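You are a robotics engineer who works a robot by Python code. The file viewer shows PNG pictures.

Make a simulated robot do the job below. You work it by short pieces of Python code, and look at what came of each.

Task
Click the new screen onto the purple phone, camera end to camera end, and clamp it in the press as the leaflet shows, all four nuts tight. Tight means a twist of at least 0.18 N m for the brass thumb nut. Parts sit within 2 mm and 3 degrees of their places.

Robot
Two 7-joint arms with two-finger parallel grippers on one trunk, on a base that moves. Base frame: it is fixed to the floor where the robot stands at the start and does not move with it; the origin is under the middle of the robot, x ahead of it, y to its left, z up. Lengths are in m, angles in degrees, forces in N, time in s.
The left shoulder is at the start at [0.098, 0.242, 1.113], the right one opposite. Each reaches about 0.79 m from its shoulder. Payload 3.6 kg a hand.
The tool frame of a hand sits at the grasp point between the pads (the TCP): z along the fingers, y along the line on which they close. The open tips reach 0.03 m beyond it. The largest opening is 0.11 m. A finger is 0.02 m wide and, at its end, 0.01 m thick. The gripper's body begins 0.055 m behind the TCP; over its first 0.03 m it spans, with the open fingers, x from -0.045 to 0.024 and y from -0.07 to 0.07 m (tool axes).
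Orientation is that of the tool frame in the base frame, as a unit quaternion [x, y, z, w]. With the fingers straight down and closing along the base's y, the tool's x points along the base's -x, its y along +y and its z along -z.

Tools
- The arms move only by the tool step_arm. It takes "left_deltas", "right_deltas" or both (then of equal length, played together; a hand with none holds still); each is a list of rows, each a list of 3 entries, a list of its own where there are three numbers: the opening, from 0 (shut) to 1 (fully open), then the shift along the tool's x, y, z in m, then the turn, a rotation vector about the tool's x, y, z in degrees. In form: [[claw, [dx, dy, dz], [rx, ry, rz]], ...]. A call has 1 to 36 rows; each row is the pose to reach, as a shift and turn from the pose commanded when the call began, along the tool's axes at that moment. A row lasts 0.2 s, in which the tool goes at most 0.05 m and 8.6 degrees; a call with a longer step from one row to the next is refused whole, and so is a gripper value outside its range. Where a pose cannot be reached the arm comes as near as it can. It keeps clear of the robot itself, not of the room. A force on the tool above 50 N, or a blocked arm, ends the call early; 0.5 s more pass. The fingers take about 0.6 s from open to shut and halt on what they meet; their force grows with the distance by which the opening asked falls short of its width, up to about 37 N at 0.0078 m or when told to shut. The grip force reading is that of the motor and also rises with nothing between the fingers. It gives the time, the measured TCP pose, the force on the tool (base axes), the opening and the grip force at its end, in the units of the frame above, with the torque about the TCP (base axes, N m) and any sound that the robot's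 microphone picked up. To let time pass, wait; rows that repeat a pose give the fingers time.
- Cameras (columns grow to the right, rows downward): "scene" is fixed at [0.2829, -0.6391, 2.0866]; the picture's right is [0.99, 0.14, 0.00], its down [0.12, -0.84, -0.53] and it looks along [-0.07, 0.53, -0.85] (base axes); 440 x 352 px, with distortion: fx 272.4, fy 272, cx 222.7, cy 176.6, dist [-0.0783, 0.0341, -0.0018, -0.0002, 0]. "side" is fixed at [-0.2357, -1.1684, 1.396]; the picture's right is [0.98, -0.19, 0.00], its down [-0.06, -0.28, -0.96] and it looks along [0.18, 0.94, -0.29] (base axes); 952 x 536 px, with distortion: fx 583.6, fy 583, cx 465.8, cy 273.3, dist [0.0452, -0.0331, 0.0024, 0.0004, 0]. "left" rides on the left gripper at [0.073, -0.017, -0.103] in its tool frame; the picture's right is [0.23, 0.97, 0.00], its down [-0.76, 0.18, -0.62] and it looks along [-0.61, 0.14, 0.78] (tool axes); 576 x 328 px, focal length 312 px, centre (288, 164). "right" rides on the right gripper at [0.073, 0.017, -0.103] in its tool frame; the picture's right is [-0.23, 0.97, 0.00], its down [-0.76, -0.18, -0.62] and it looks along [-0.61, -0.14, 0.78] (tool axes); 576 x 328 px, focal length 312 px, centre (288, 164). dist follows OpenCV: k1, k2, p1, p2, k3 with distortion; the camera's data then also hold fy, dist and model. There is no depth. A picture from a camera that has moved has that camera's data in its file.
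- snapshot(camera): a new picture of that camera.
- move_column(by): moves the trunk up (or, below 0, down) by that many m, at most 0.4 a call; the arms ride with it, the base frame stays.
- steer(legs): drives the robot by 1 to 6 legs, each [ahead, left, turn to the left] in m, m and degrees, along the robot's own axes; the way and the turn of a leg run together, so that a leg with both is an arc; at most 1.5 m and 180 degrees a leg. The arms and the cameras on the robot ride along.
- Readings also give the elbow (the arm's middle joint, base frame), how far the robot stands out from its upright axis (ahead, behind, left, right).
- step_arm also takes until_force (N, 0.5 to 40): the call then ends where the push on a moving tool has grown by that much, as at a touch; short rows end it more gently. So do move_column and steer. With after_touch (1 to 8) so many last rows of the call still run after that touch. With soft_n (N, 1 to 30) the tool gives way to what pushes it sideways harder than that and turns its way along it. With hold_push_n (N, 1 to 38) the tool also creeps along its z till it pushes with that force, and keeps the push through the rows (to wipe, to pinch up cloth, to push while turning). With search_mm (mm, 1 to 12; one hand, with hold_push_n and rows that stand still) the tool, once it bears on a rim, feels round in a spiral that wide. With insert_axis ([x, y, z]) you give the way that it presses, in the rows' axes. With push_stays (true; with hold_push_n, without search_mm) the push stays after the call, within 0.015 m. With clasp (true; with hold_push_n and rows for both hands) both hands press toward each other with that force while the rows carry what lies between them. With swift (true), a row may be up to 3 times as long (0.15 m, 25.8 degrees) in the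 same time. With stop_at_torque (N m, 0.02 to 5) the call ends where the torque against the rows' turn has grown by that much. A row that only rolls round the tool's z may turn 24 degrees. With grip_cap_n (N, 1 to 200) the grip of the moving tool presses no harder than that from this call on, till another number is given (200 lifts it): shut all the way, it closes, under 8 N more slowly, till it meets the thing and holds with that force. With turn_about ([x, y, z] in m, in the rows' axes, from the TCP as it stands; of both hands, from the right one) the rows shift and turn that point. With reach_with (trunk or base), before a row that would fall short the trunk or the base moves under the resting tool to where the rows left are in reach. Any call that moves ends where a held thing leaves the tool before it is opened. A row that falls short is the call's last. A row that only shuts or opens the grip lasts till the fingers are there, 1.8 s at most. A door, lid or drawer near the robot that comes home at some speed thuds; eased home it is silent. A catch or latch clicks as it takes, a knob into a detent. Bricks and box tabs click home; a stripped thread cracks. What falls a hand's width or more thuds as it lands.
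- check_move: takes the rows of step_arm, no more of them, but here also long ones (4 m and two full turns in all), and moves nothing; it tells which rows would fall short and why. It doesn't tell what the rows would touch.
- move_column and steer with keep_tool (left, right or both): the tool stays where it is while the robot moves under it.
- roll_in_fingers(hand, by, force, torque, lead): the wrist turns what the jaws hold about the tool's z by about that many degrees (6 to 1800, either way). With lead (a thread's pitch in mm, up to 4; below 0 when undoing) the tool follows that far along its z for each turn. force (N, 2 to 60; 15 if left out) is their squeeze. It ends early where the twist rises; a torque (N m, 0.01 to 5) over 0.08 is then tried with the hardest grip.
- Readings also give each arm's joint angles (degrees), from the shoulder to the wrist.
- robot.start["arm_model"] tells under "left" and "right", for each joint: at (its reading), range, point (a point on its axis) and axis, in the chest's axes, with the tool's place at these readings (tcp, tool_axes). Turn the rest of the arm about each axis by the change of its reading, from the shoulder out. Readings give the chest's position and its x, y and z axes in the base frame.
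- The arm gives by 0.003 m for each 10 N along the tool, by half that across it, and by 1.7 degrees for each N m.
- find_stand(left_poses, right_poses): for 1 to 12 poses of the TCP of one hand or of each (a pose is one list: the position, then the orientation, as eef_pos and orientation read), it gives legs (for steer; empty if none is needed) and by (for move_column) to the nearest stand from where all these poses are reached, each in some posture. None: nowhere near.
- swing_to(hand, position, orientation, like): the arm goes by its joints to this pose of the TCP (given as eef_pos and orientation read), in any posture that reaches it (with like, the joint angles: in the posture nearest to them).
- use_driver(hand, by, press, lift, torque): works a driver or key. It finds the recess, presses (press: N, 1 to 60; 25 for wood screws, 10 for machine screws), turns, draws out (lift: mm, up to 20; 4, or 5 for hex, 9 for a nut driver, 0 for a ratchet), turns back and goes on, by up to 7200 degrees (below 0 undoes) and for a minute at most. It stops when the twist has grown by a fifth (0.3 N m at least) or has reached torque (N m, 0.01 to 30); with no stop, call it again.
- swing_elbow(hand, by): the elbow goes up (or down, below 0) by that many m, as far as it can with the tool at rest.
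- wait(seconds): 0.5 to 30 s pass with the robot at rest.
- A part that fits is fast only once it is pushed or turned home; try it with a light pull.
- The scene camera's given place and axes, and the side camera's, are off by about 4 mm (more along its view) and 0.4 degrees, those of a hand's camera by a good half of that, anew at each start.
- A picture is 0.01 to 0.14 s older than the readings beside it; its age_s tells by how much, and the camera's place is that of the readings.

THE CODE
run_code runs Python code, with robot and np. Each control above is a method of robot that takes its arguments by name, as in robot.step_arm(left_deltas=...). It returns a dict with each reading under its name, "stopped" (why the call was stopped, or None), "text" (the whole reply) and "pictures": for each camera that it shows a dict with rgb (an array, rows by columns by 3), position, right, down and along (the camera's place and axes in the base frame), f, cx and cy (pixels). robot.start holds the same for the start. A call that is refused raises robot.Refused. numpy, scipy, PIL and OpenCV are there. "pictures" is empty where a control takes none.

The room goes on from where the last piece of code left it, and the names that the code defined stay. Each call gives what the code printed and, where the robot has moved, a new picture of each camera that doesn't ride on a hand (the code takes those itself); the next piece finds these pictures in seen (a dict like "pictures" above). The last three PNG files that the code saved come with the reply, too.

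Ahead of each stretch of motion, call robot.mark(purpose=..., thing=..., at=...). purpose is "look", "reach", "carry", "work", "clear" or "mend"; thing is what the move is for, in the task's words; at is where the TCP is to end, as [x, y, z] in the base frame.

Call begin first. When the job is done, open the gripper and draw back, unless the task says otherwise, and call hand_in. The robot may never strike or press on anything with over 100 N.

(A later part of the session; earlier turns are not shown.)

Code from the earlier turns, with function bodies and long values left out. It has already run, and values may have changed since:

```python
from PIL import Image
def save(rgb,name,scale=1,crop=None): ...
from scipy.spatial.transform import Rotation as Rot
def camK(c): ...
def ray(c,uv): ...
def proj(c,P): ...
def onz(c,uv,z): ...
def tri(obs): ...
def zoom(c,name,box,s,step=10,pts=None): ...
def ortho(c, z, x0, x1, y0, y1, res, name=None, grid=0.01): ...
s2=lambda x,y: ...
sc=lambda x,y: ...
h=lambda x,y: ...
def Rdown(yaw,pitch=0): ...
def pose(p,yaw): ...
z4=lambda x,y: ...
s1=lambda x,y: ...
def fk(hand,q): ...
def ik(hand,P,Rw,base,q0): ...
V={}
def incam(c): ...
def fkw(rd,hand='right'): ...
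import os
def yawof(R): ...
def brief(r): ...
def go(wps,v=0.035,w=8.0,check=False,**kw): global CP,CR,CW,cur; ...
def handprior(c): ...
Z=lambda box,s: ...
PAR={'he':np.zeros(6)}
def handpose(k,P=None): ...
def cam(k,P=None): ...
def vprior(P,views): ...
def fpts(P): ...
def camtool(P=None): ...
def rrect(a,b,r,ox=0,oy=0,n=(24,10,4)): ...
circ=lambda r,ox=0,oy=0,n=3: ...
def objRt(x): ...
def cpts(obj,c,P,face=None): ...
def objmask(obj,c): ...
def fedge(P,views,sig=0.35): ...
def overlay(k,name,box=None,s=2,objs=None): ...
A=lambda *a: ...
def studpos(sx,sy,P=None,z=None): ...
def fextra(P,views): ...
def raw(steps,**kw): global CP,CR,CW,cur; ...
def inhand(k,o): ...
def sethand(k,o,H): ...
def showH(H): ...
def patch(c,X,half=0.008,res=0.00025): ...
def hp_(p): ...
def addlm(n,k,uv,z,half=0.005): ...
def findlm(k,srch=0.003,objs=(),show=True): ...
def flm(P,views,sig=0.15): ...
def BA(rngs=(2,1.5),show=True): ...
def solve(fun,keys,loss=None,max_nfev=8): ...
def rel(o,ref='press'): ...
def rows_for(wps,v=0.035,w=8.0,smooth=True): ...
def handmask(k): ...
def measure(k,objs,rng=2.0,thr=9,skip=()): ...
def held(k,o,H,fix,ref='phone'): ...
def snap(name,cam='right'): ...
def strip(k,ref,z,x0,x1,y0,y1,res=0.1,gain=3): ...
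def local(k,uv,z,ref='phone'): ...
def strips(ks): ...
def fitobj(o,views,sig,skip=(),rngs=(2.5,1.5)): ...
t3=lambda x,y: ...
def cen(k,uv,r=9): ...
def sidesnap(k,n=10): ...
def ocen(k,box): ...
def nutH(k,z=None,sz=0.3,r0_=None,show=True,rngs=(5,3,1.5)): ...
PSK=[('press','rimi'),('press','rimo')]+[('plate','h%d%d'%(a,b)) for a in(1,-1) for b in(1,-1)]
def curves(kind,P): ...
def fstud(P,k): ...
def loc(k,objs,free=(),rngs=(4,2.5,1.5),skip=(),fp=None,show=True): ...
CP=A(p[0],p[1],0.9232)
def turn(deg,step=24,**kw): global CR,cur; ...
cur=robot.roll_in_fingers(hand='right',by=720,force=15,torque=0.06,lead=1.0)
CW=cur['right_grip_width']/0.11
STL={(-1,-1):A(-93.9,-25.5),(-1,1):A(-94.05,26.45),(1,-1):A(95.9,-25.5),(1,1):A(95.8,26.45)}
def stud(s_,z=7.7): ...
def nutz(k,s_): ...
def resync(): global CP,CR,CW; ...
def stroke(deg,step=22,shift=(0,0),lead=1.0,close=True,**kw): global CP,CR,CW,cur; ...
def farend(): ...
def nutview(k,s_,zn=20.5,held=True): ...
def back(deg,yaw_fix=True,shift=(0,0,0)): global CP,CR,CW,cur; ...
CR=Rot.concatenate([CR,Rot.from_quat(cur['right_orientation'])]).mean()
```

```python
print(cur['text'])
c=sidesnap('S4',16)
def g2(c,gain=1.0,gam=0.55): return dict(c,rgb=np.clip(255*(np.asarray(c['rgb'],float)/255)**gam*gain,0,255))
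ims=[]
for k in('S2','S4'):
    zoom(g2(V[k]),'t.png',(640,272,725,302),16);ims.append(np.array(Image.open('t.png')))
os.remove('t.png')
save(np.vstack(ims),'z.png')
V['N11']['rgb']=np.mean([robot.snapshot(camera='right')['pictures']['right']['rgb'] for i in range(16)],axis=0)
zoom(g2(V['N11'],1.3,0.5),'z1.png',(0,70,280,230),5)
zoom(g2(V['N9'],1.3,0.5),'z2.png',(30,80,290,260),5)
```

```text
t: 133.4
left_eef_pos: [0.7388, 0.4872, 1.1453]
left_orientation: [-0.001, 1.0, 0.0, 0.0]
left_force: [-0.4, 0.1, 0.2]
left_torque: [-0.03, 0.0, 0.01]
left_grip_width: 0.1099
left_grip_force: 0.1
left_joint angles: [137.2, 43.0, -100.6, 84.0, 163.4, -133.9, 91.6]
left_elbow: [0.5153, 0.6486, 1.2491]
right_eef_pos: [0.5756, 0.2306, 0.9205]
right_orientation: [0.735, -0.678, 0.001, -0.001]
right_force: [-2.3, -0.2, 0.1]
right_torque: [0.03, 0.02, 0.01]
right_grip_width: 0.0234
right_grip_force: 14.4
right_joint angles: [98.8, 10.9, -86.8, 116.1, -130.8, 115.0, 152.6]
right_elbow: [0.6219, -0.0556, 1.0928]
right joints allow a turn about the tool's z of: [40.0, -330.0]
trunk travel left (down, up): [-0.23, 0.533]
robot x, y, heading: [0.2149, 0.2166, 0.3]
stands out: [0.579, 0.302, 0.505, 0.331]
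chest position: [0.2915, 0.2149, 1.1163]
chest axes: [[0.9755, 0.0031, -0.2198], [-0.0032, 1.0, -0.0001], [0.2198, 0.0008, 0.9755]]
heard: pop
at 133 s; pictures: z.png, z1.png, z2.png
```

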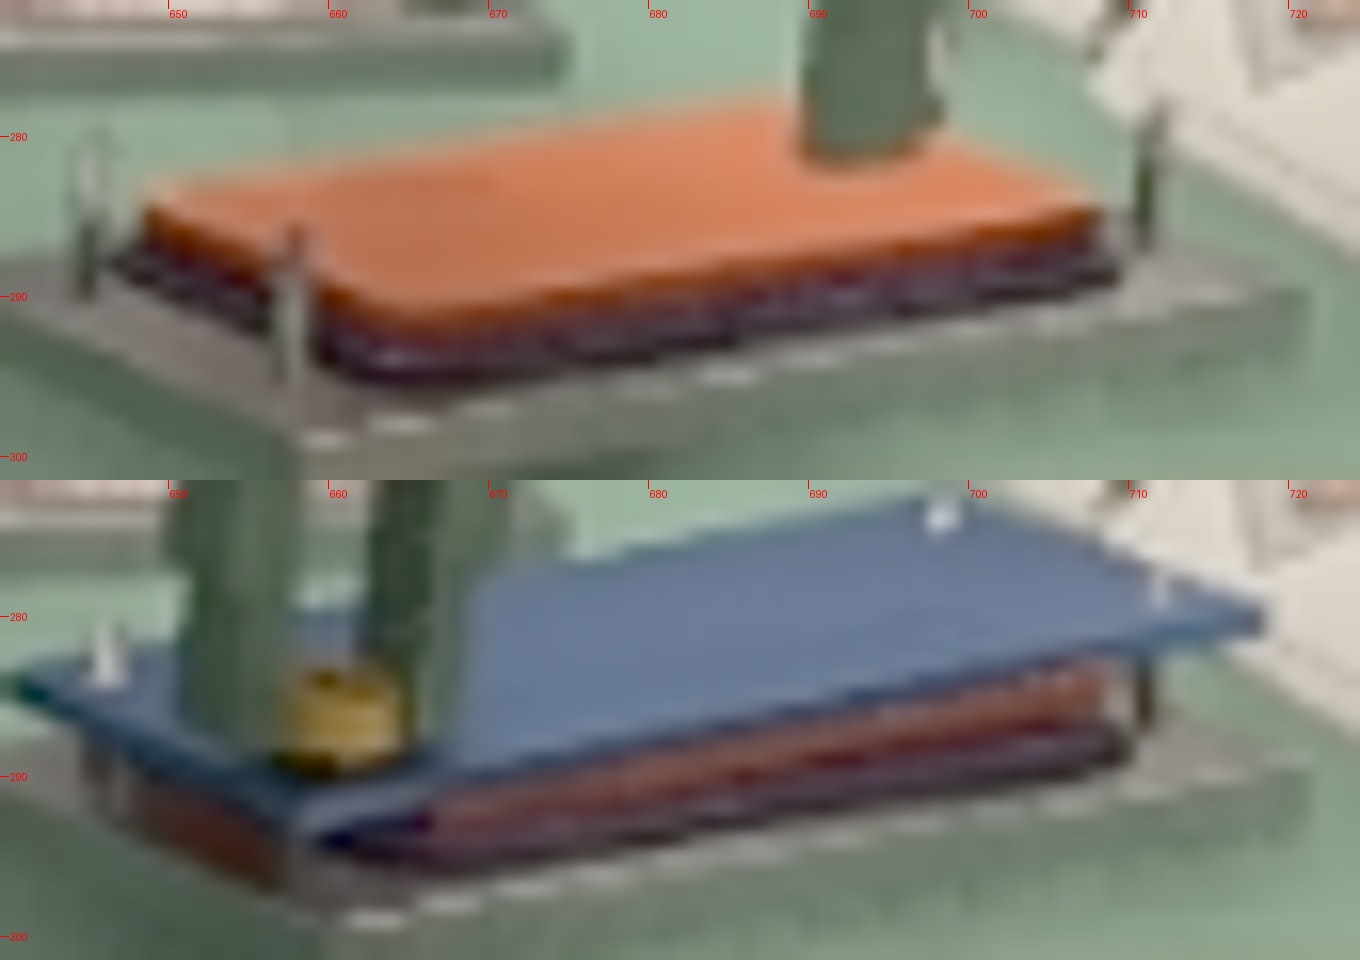

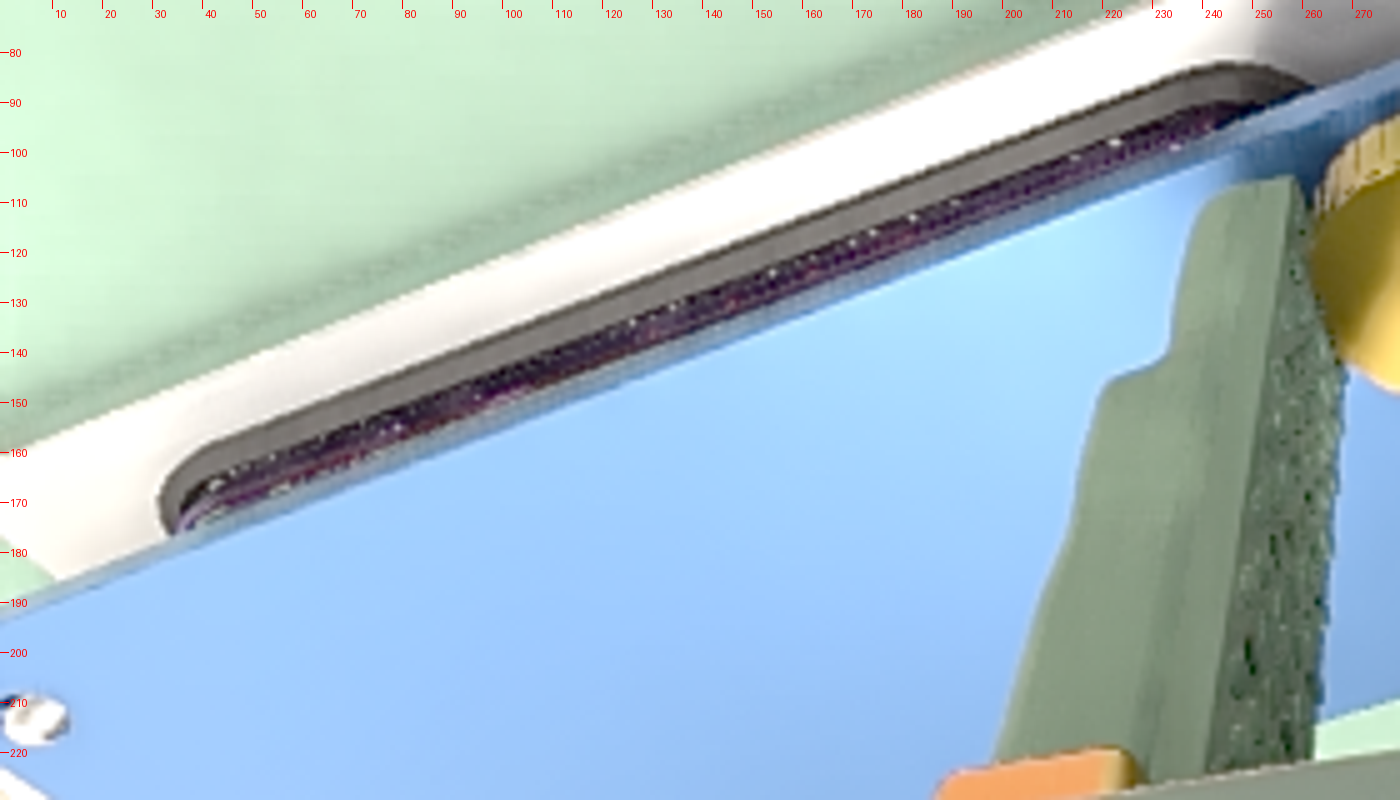

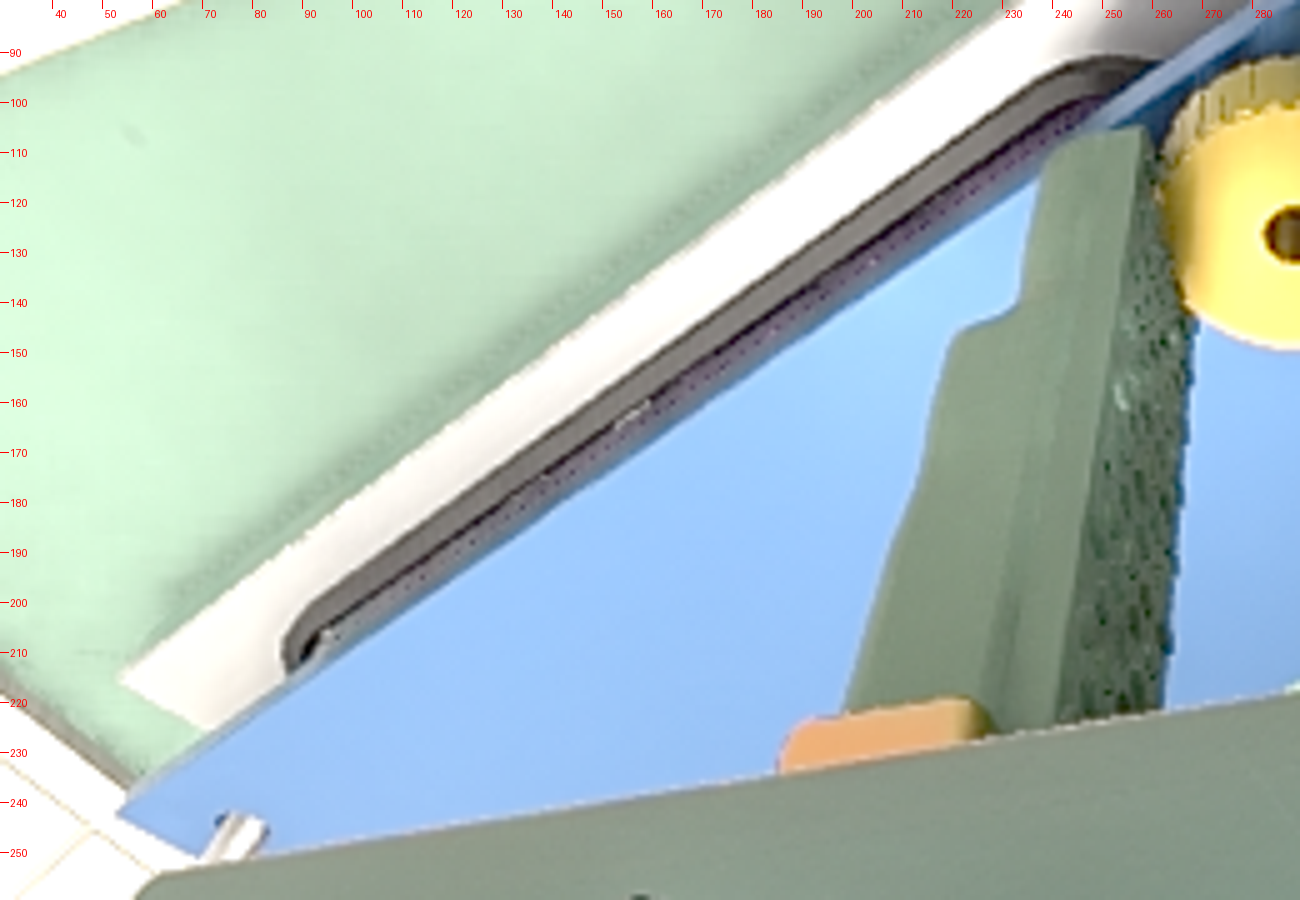

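```python
press0=PAR['o_press'].copy()
PAR['o_press']=A(663.4,275.0,862.67,12.4);PAR['o_ptop']=A(662.5,274.6,886.1,12.4,-1.9,0)
PAR['o_plate']=PAR['o_ptop'].copy()
hp,hR=loc('N11',[],['press','ptop'],rngs=(5,2.5,1.5),skip=[('press','rimi')],fp=1.0);rel('ptop')
R,t=objRt(PAR['o_press'])
def outline(a,b,r,z,tilt=0,n=(40,14,5)):
    p_,n_=rrect(a,b,r,n=n);m=(n_[:,1]<0.01)&(n_[:,0]>-0.9);p_=p_[m]
    return (np.c_[p_+[0,0.4],z+(p_[:,0]+79)*np.tan(np.radians(tilt))]@R.T+t)/1000
ims=[];ims2=[]
for tilt in(0,1.9):
    pts=np.vstack([outline(79,36,6.4,14.6,tilt),outline(79,36,6.4,8.7,tilt)])
    zoom(g2(V['S4']),'z.png',(675,275,720,295),30,10,proj(cam('S4'),pts)+[0.4,0.35]);ims.append(np.array(Image.open('z.png')))
    zoom(g2(V['N11'],1.5,0.5),'z.png',(20,135,140,185),11,10,proj(cam('N11'),pts[len(pts)//2::2]));ims2.append(np.array(Image.open('z.png')))
save(np.vstack(ims),'z.png');save(np.vstack(ims2),'z1.png')
```

```text
N11 [('t7', 0.94, [0.04, -0.0])]
N11 n 102 med 0.37 dv [ 0.15 -0.85 -0.81 -0.02  0.01 -0.05] sd [0.35 0.21 0.4  0.08 0.07 0.08]
  hand [576.06 229.1  919.4 ] yaw 94.46 zax [0.0038 0.0008] minus cmd [ 1.21 -1.34  0.22]
   o_press [662.12 274.91 863.97  12.42] [0.36 0.15 0.42 0.09]
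   o_ptop [662.51 274.66 885.82  12.44  -2.32   0.31] [0.9  0.42 0.51 0.15 0.3  0.4 ]
ptop in press [ 0.33 -0.34 21.84] [ 0.01 -2.32  0.31]
at 133 s; pictures: z.png, z1.png
```

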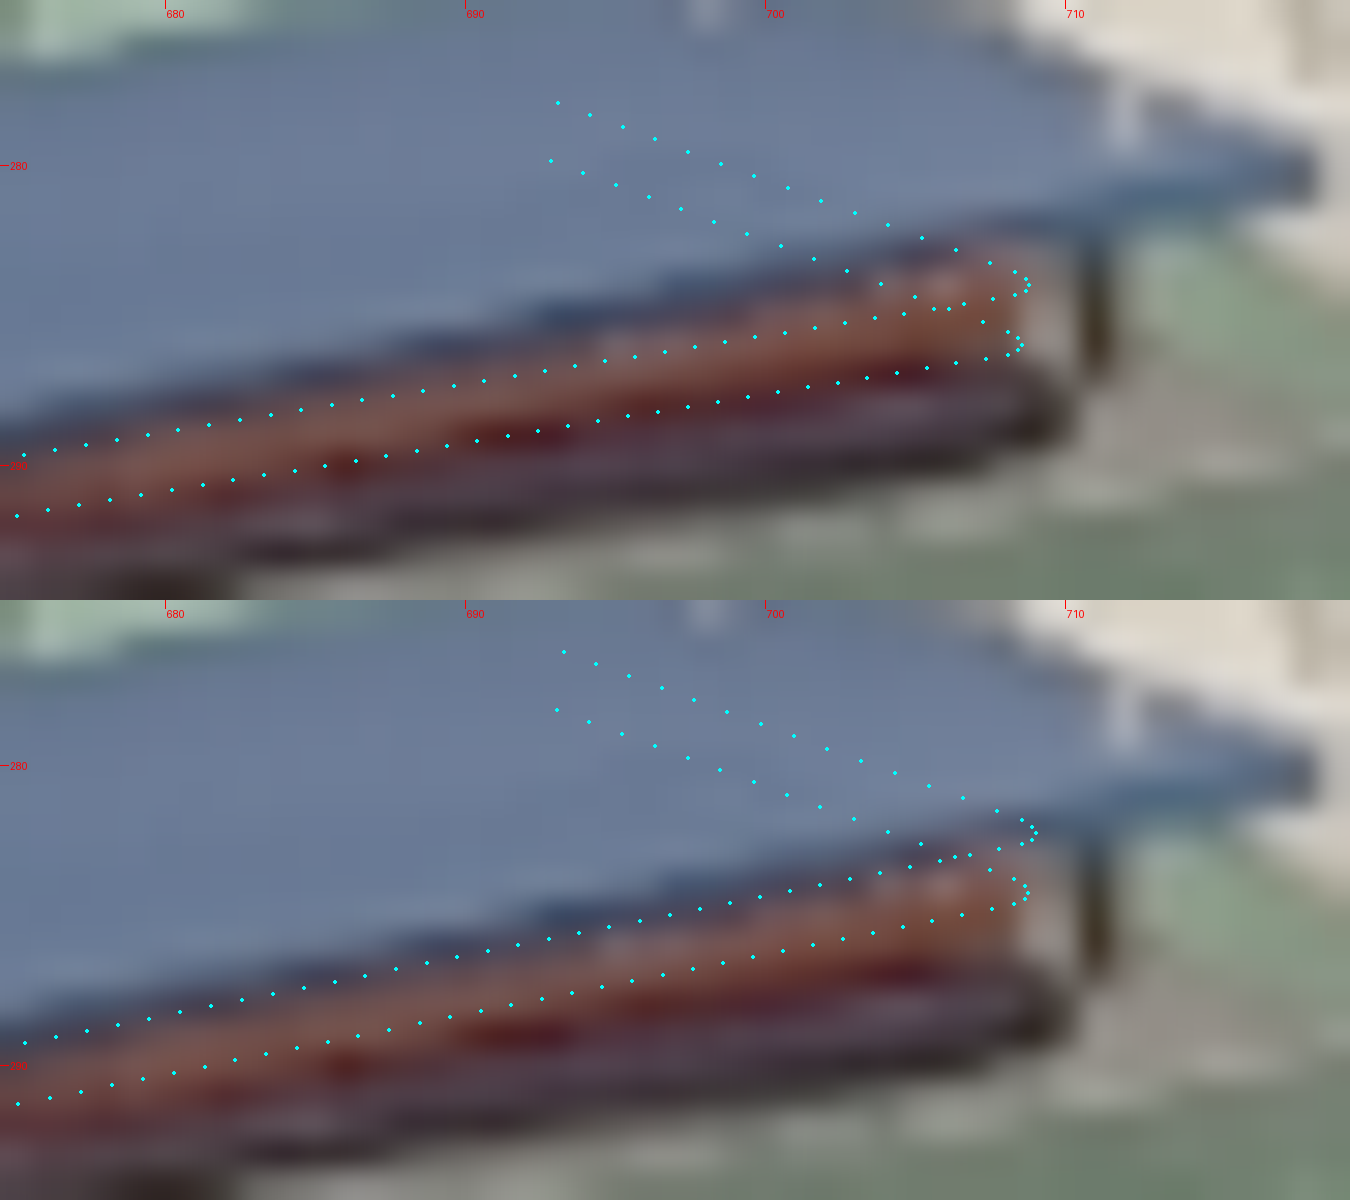

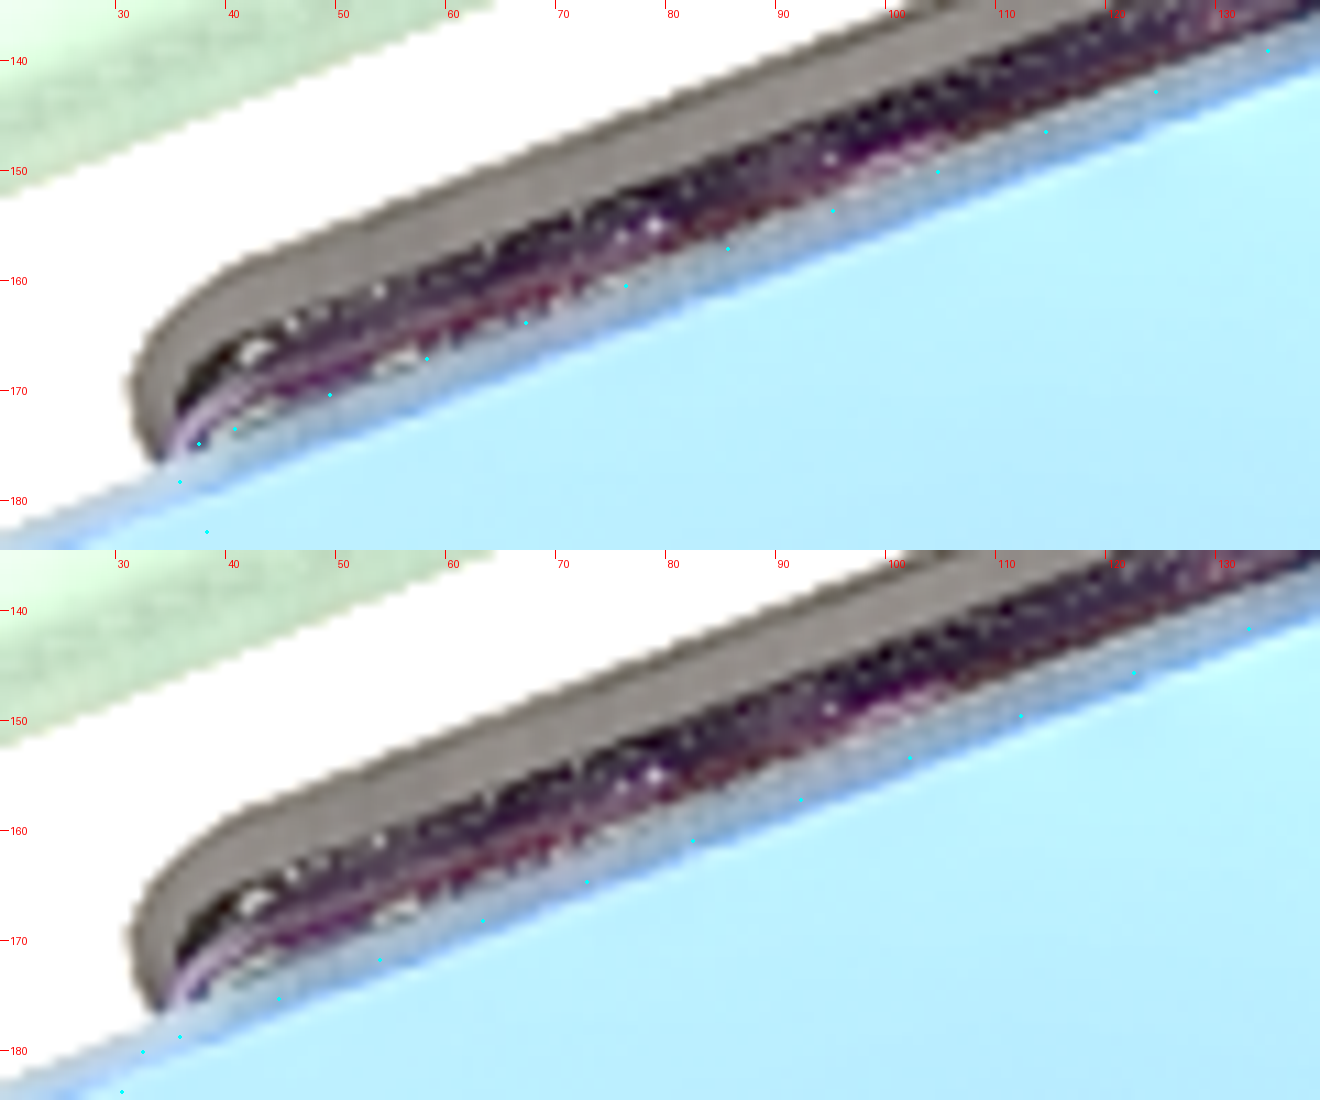

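```python
print(CP,CW,yawof(CR))
print(cur['text'])
```

```text
[0.5749 0.2304 0.9192] 0.0 94.57731780582884
t: 133.4
left_eef_pos: [0.7388, 0.4872, 1.1453]
left_orientation: [-0.001, 1.0, 0.0, 0.0]
left_force: [-0.4, 0.1, 0.2]
left_torque: [-0.03, 0.0, 0.01]
left_grip_width: 0.1099
left_grip_force: 0.1
left_joint angles: [137.2, 43.0, -100.6, 84.0, 163.4, -133.9, 91.6]
left_elbow: [0.5153, 0.6486, 1.2491]
right_eef_pos: [0.5756, 0.2306, 0.9205]
right_orientation: [0.735, -0.678, 0.001, -0.001]
right_force: [-2.3, -0.2, 0.1]
right_torque: [0.03, 0.02, 0.01]
right_grip_width: 0.0234
right_grip_force: 14.4
right_joint angles: [98.8, 10.9, -86.8, 116.1, -130.8, 115.0, 152.6]
right_elbow: [0.6219, -0.0556, 1.0928]
right joints allow a turn about the tool's z of: [40.0, -330.0]
trunk travel left (down, up): [-0.23, 0.533]
robot x, y, heading: [0.2149, 0.2166, 0.3]
stands out: [0.579, 0.302, 0.505, 0.331]
chest position: [0.2915, 0.2149, 1.1163]
chest axes: [[0.9755, 0.0031, -0.2198], [-0.0032, 1.0, -0.0001], [0.2198, 0.0008, 0.9755]]
heard: pop
at 133 s; pictures: none, as the robot has not moved
```

```python
robot.mark(purpose="mend",thing="brass thumb nut (back off so the plate lies level)",at=[float(CP[0]),float(CP[1]),float(CP[2]+0.0005)])
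r=stroke(-190,close=False)
PAR['o_ptop']=A(662.5,274.6,883.5,12.4); PAR['o_plate']=PAR['o_ptop'].copy(); PAR['o_press']=A(663.4,275.0,862.67,12.4)
nutview('nb1',(-1,-1));print(PAR['o_ptop'])
```

```text
t 135.8 stop None pos [0.5757, 0.2305, 0.9209] fk [0.5753 0.2291 0.9196] cmd [0.5749 0.2304 0.9197] yaw -75.30 zax [-0.0007  0.0056]
  F [1.1, -1.3, 0.7] T [-0.01, 0.01, -0.01] w 0.0234 gf 14.1 q [118.0, 9.3, -103.6, 116.3, -106.5, 87.2, -26.1] chest [0.2919, 0.2149, 1.1146] [-0.23, 0.533]
  >> right joints allow a turn about the tool's z of: [230.0, -140.0]
  turned 169.91779179956055
nb1 [('t7', 0.95, [-0.05, 0.03]), ('m2', 0.94, [0.05, -0.05])]
nb1 n 28 med 0.23 dv [ 0.47  0.22  0.43  0.   -0.05 -0.  ] sd [0.24 0.29 0.34 0.08 0.07 0.07]
  hand [575.87 229.88 920.15] yaw -75.30 zax [0.0005 0.0062] minus cmd [ 1.01 -0.55  0.44]
   o_ptop [662.61 275.   883.5   12.64] [0.26 0.16 0.1  0.12]
nut in hand [ 0.4   0.09 20.34] world [575.86 230.42 899.81] 20
nut top over plate 14.90, miss 0.67
plate rows far, near [281.34 284.68]
[662.6053 275.0007 883.4999  12.641 ]
at 136 s; pictures: scene, side, r.png, z.png
```

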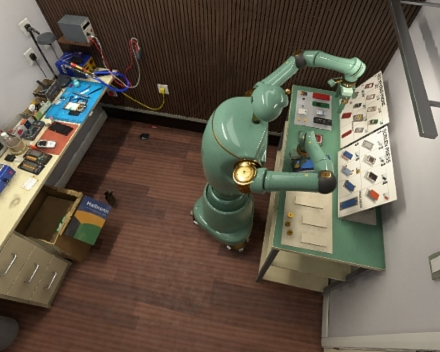

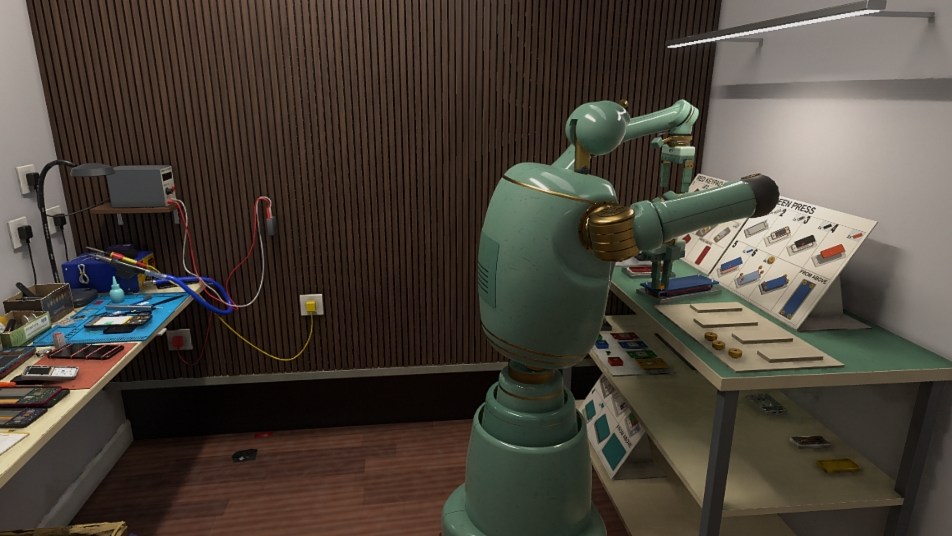

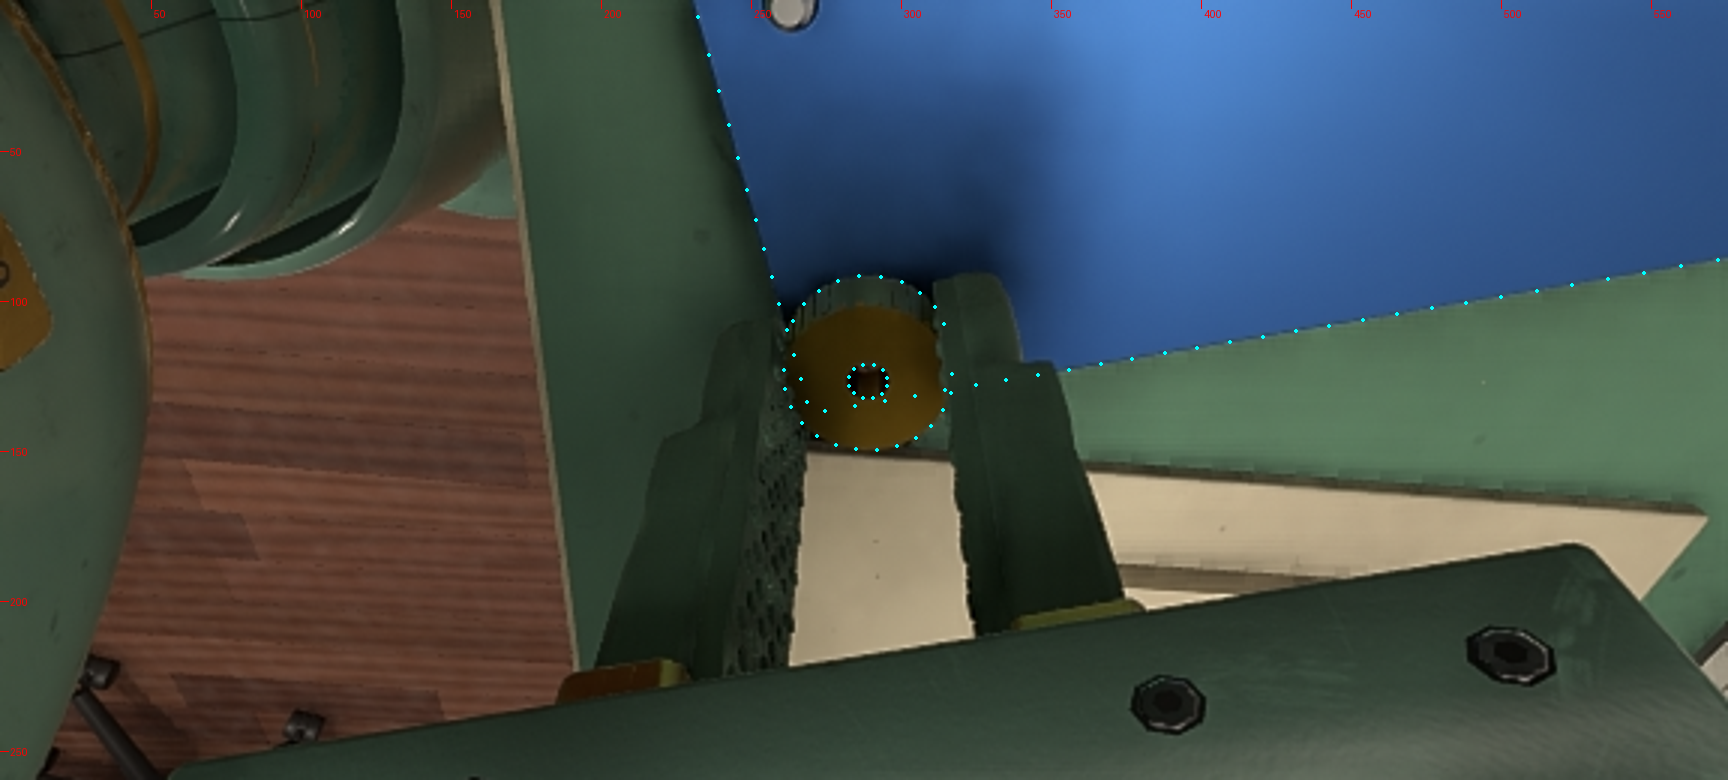

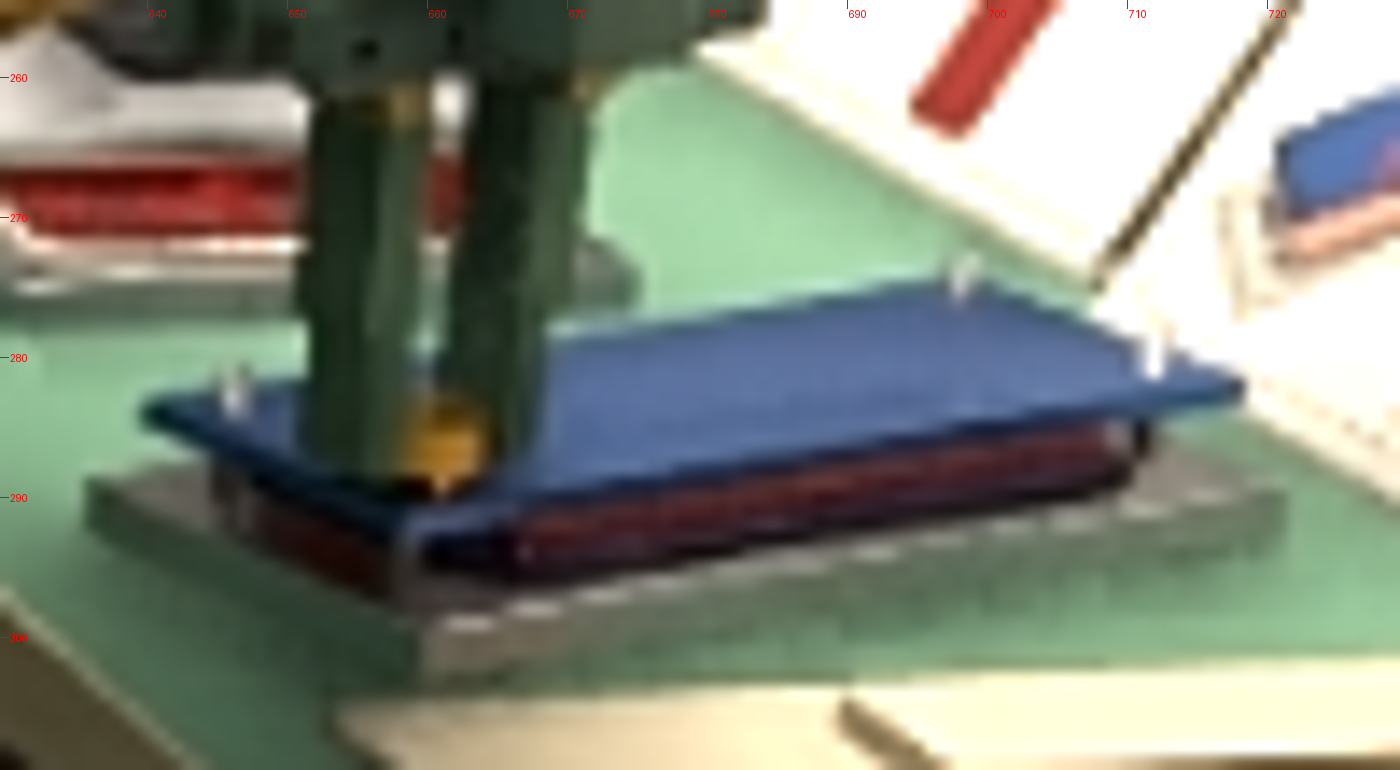

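```python
pc_=PAR['o_ptop'][:2]/1000
robot.mark(purpose="mend",thing="new screen (press it home again through the blue plate)",at=[float(pc_[0]),float(pc_[1]),0.9147])
R1=Rdown(-77.5)
raw([(CP.copy(),CR,0.33)])
p0=CP.copy()
go([(p0+A(0,0,0.017),R1,0.33),(A(*(p0[:2]*0.5+pc_*0.5),0.938),R1,0.2),(A(*pc_,0.919),R1,0.12)],v=0.03)
r=raw([(A(*pc_,z),R1,0.12) for z in np.arange(0.916,0.8955,-0.002)],until_force=35)
print(cur['text'])
```

```text
t 136.4 stop None pos [0.5757, 0.23, 0.9196] fk [0.5752 0.2296 0.9194] cmd [0.5749 0.2304 0.9197] yaw -75.21 zax [-0.0007  0.0056]
  F [0.2, -0.1, -0.3] T [0.04, 0.02, 0.02] w 0.0369 gf 0.1 q [117.9, 9.2, -103.6, 116.1, -106.4, 87.2, -26.2] chest [0.2917, 0.2148, 1.1147] [-0.23, 0.533]
  >> right_mean force: [0.41, -0.11, -0.39]
  >> right joints allow a turn about the tool's z of: [230.0, -140.0]
  >> heard: snap
t 138.0 stop None pos [0.665, 0.2741, 0.9183] fk [0.6639 0.2742 0.9191] cmd [0.6626 0.275  0.919 ] yaw -77.50 zax [-0.0031  0.0025]
  F [0.3, -0.1, -0.6] T [0.03, -0.05, -0.01] w 0.0136 gf 0.0 q [116.3, 1.1, -105.5, 90.6, -102.1, 89.2, -43.0] chest [0.2917, 0.2149, 1.1147] [-0.23, 0.533]
  >> right joints allow a turn about the tool's z of: [240.0, -130.0]
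STOPPED: commanded pose needs resync
t 140.7 stop stopped in row 11 (right hand): the force on the tool changed by as much as was asked; the commanded pose now lies on the row's line, as far along as the tool got pos [0.6656, 0.2748, 0.9145] fk [0.6648 0.2751 0.9144] cmd [0.6626 0.275  0.896 ] yaw -77.34 zax [0.0025 0.0031]
  F [2.2, -0.9, 4.3] T [-0.11, 0.02, 0.04] w 0.0135 gf 0.0 q [115.9, 0.8, -105.9, 90.4, -102.6, 88.7, -42.5] chest [0.2915, 0.2148, 1.1146] [-0.228, 0.535]
  >> right joints allow a turn about the tool's z of: [240.0, -130.0]
  >> stopped in row 11 (right hand): the force on the tool changed by as much as was asked; the commanded pose now lies on the row's line, as far along as the tool got
t: 140.7
left_eef_pos: [0.7383, 0.4865, 1.146]
left_orientation: [-0.001, 1.0, 0.0, 0.0]
left_force: [-0.3, 0.0, -0.5]
left_torque: [0.03, 0.0, -0.02]
left_grip_width: 0.1099
left_grip_force: 0.1
left_joint angles: [137.3, 43.0, -100.7, 84.0, 163.5, -134.0, 91.6]
left_elbow: [0.5153, 0.6486, 1.2491]
right_eef_pos: [0.6656, 0.2748, 0.9145]
right_orientation: [0.625, 0.781, 0.002, 0.0]
right_force: [2.2, -0.9, 4.3]
right_torque: [-0.11, 0.02, 0.04]
right_grip_width: 0.0135
right_grip_force: 0.0
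right_joint angles: [115.9, 0.8, -105.9, 90.4, -102.6, 88.7, -42.5]
right_elbow: [0.6158, -0.0036, 1.1748]
right joints allow a turn about the tool's z of: [240.0, -130.0]
trunk travel left (down, up): [-0.228, 0.535]
robot x, y, heading: [0.2149, 0.2167, 0.3]
stands out: [0.579, 0.302, 0.505, 0.302]
chest position: [0.2915, 0.2148, 1.1146]
chest axes: [[0.9755, 0.0033, -0.2201], [-0.0034, 1.0, 0.0], [0.2201, 0.0008, 0.9755]]
stopped in row 11 (right hand): the force on the tool changed by as much as was asked; the commanded pose now lies on the row's line, as far along as the tool got
at 141 s; pictures: scene, side
```

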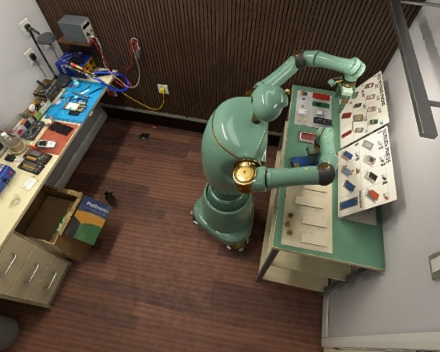

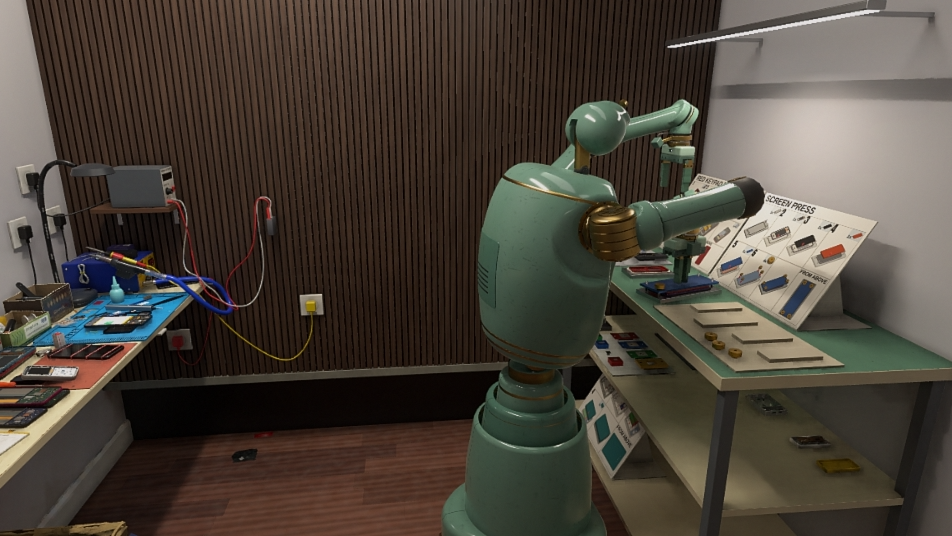

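```python
print(STL,PSK)
CP=A(0.6626,0.275,0.9144)
n3=PAR['o_n3']/1000
for s_ in [(1,1),(1,-1),(-1,1),(-1,-1)]: print(s_,stud(s_))
def chk(poses):
    rows=[[0.33,CR.inv().apply(np.array(p)-CP).tolist(),(CR.inv()*R).as_rotvec(degrees=True).tolist()] for p,R in poses]
    print(robot.check_move(right_deltas=rows)['text'])
S=stud((1,1))
chk([(A(0.66,0.27,0.945),R1),(A(*n3[:2],0.93),Rdown(-65)),(A(*n3[:2],0.8916),Rdown(-65)),(A(*n3[:2],0.94),Rdown(-65)),(A(*S[:2],0.94),Rdown(15)),(A(*S[:2],0.919),Rdown(15))])
```

```text
{(-1, -1): array([-93.9, -25.5]), (-1, 1): array([-94.05,  26.45]), (1, -1): array([ 95.9, -25.5]), (1, 1): array([95.8 , 26.45])} [('press', 'rimi'), ('press', 'rimo'), ('plate', 'h11'), ('plate', 'h1-1'), ('plate', 'h-11'), ('plate', 'h-1-1')]
(1, 1) [0.7503 0.3218 0.8912]
(1, -1) [0.7618 0.2711 0.8912]
(-1, 1) [0.565  0.2802 0.8912]
(-1, -1) [0.5766 0.2296 0.8912]
every row is in reach
at 141 s; pictures: scene, side
```

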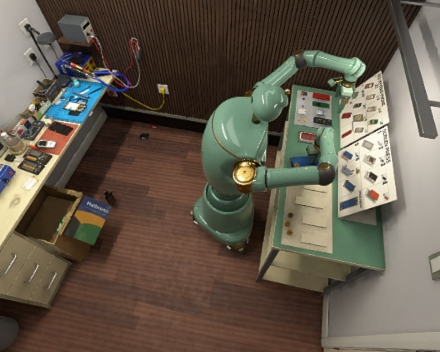

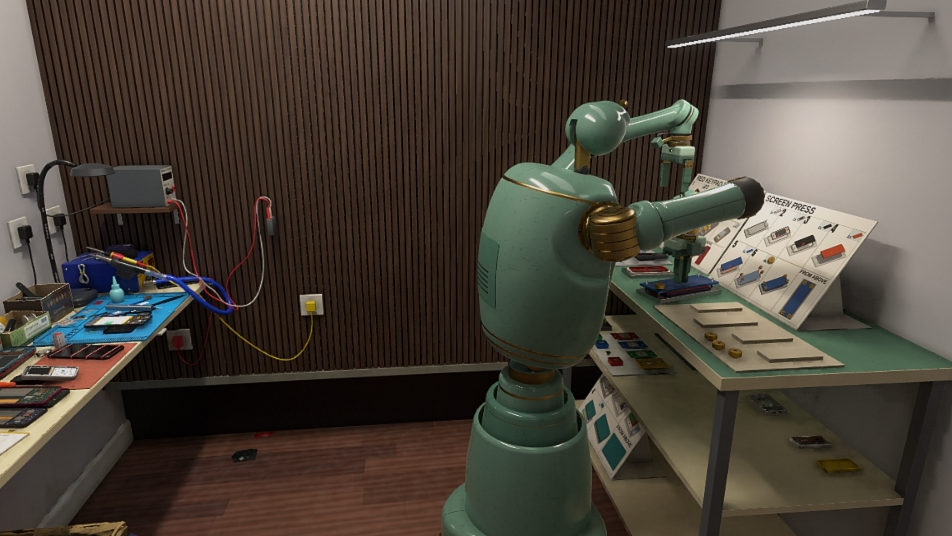

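```python
robot.mark(purpose="reach",thing="second brass thumb nut",at=[float(n3[0]),float(n3[1]),0.8916])
R2=Rdown(-60)
go([(A(0.660,0.262,0.938),R1,0.15),(A(0.605,0.10,0.945),Rdown(-68),0.38),(A(n3[0]+0.004,n3[1]+0.012,0.930),R2,0.38),(A(*n3[:2],0.912),R2,0.38)],v=0.04)
c=snap('P2');hp,hR=loc('P2',['mat'],['n3'],rngs=(6,4,2.5,1.5),fp=A(3,3,.1))
overlay('P2','r.png',None,3,['mat','n3','n2','n1'])
```

```text
t 143.1 stop None pos [0.5516, -0.053, 0.9071] fk [ 0.5523 -0.0541  0.9089] cmd [ 0.5505 -0.0535  0.912 ] yaw -60.00 zax [-0.0015  0.0055]
  F [-0.3, -0.3, 0.5] T [0.0, -0.04, 0.02] w 0.0405 gf 0.0 q [131.8, 70.1, -124.9, 143.8, -117.8, 92.9, -76.9] chest [0.2916, 0.2147, 1.1147] [-0.228, 0.535]
  >> right joints allow a turn about the tool's z of: [250.0, -100.0]
P2 []
P2 n 44 med 0.70 dv [ 1.11 -0.07  0.49  0.   -0.05  0.02] sd [0.11 0.59 0.24 0.08 0.06 0.08]
  hand [553.18 -53.56 908.44] yaw -59.96 zax [0.0002 0.006 ] minus cmd [ 2.66 -0.1  -3.56]
   o_n3 [550.87 -53.45 870.22] [0.1 0.6 0.1]
at 143 s; pictures: scene, side, r.png
```

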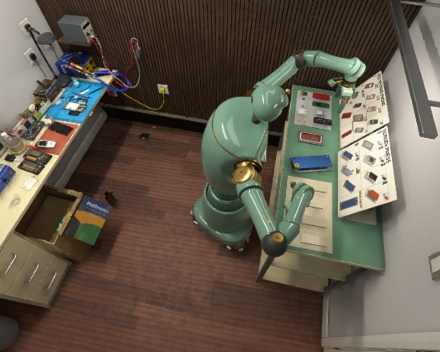

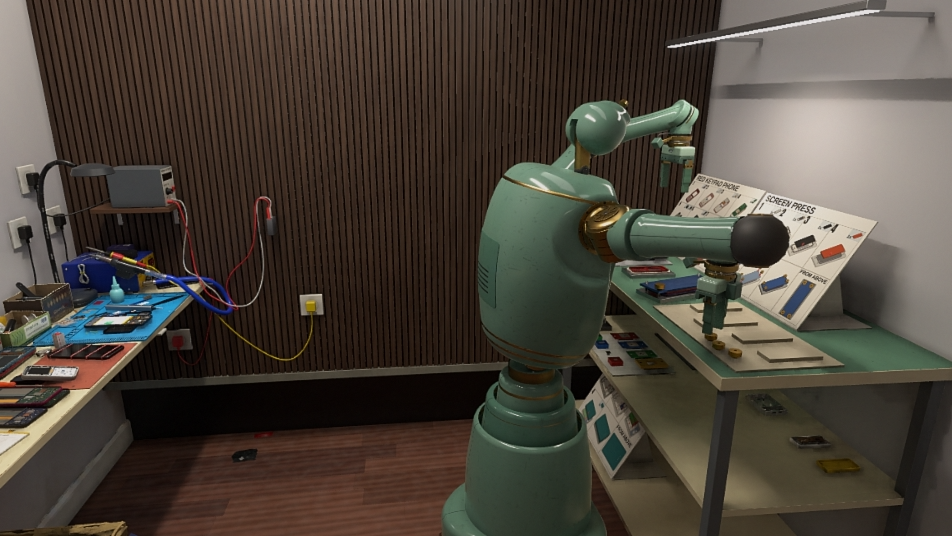

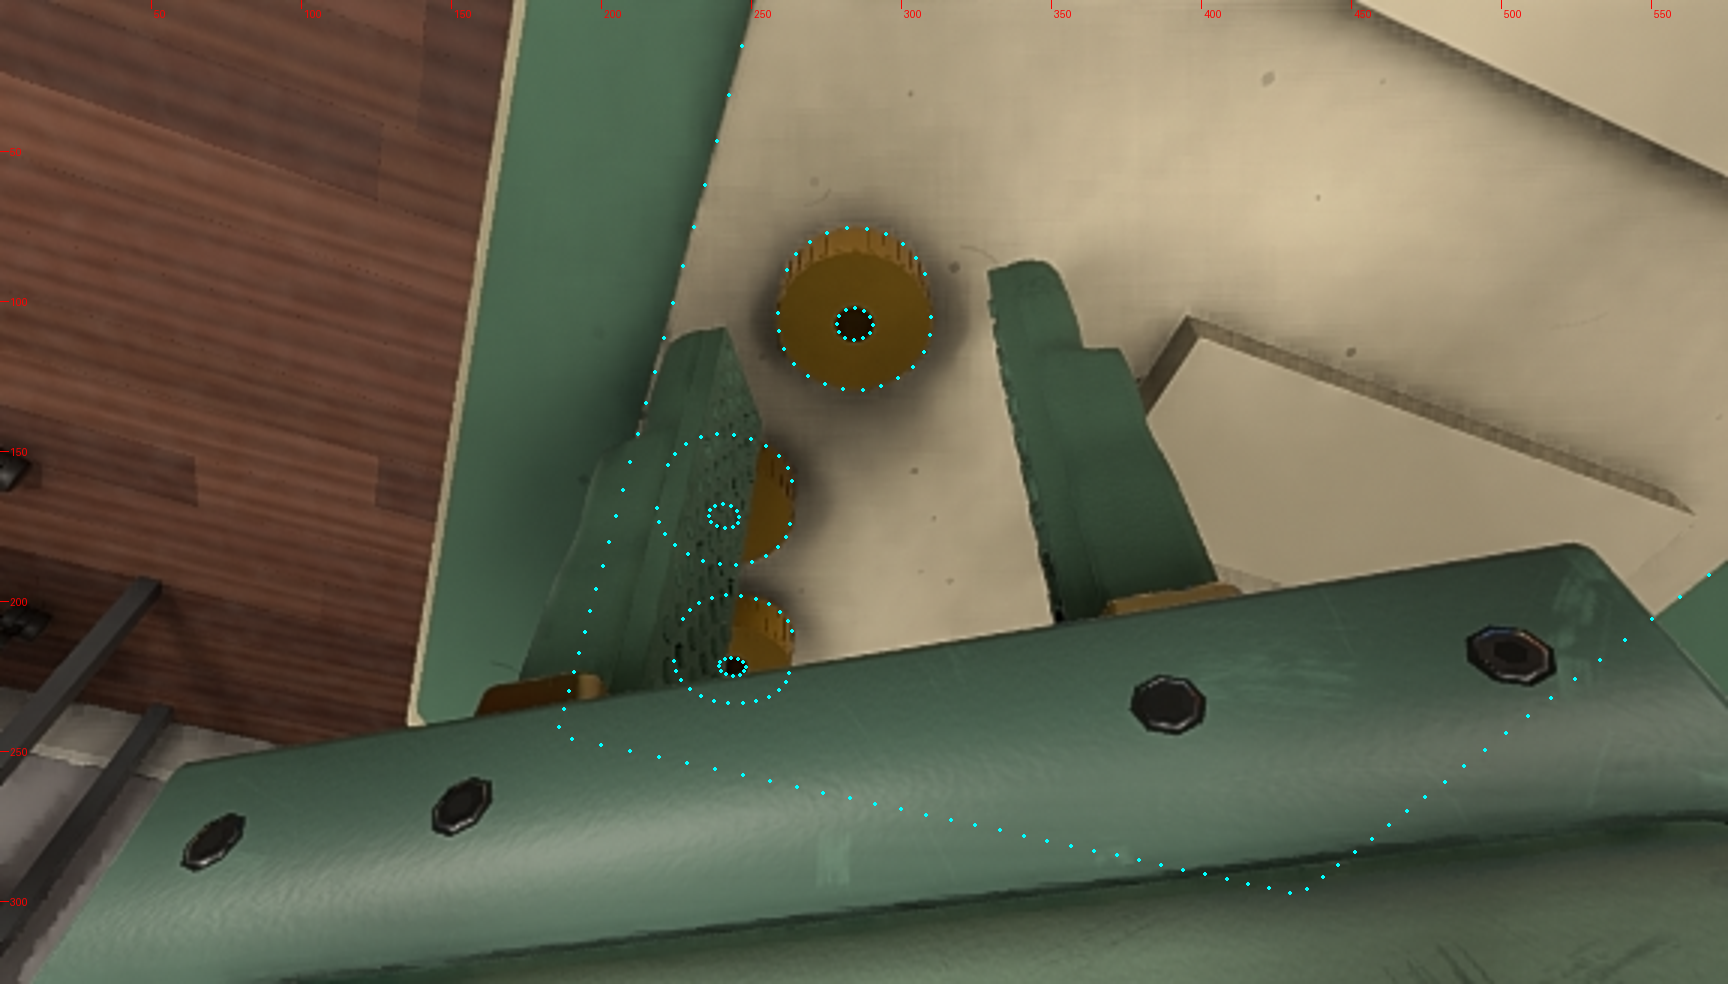

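```python
go([(A(0.5500,-0.0536,0.8916),R2,0.33)],v=0.008)
c=snap('P2b');hp,hR=loc('P2b',['mat'],['n3'],rngs=(6,4,2.5,1.5),fp=A(3,3,.1));print(inhand('P2b','n3')[1])
overlay('P2b','r.png',(130,20,450,240),4,['mat','n3'])
```

```text
t 144.2 stop None pos [0.552, -0.0537, 0.8896] fk [ 0.5509 -0.0544  0.8894] cmd [ 0.55   -0.0536  0.8916] yaw -59.85 zax [-0.0017  0.001 ]
  F [0.5, 0.0, 0.0] T [0.0, -0.03, 0.02] w 0.0357 gf 0.0 q [128.4, 69.6, -126.3, 143.6, -121.0, 90.4, -75.0] chest [0.2915, 0.2147, 1.1147] [-0.228, 0.535]
  >> right joints allow a turn about the tool's z of: [250.0, -100.0]
P2b []
P2b n 40 med 1.05 dv [ 1.26 -0.1  -0.17  0.   -0.01  0.02] sd [0.09 0.59 0.33 0.08 0.08 0.07]
  hand [552.31 -53.87 889.1 ] yaw -59.85 zax [-0.0019  0.0022] minus cmd [ 2.31 -0.27 -2.5 ]
   o_n3 [550.98 -53.01 870.22] [0.11 0.61 0.1 ]
[ 1.3572 -0.708  18.8749]
at 144 s; pictures: scene, side, r.png
```

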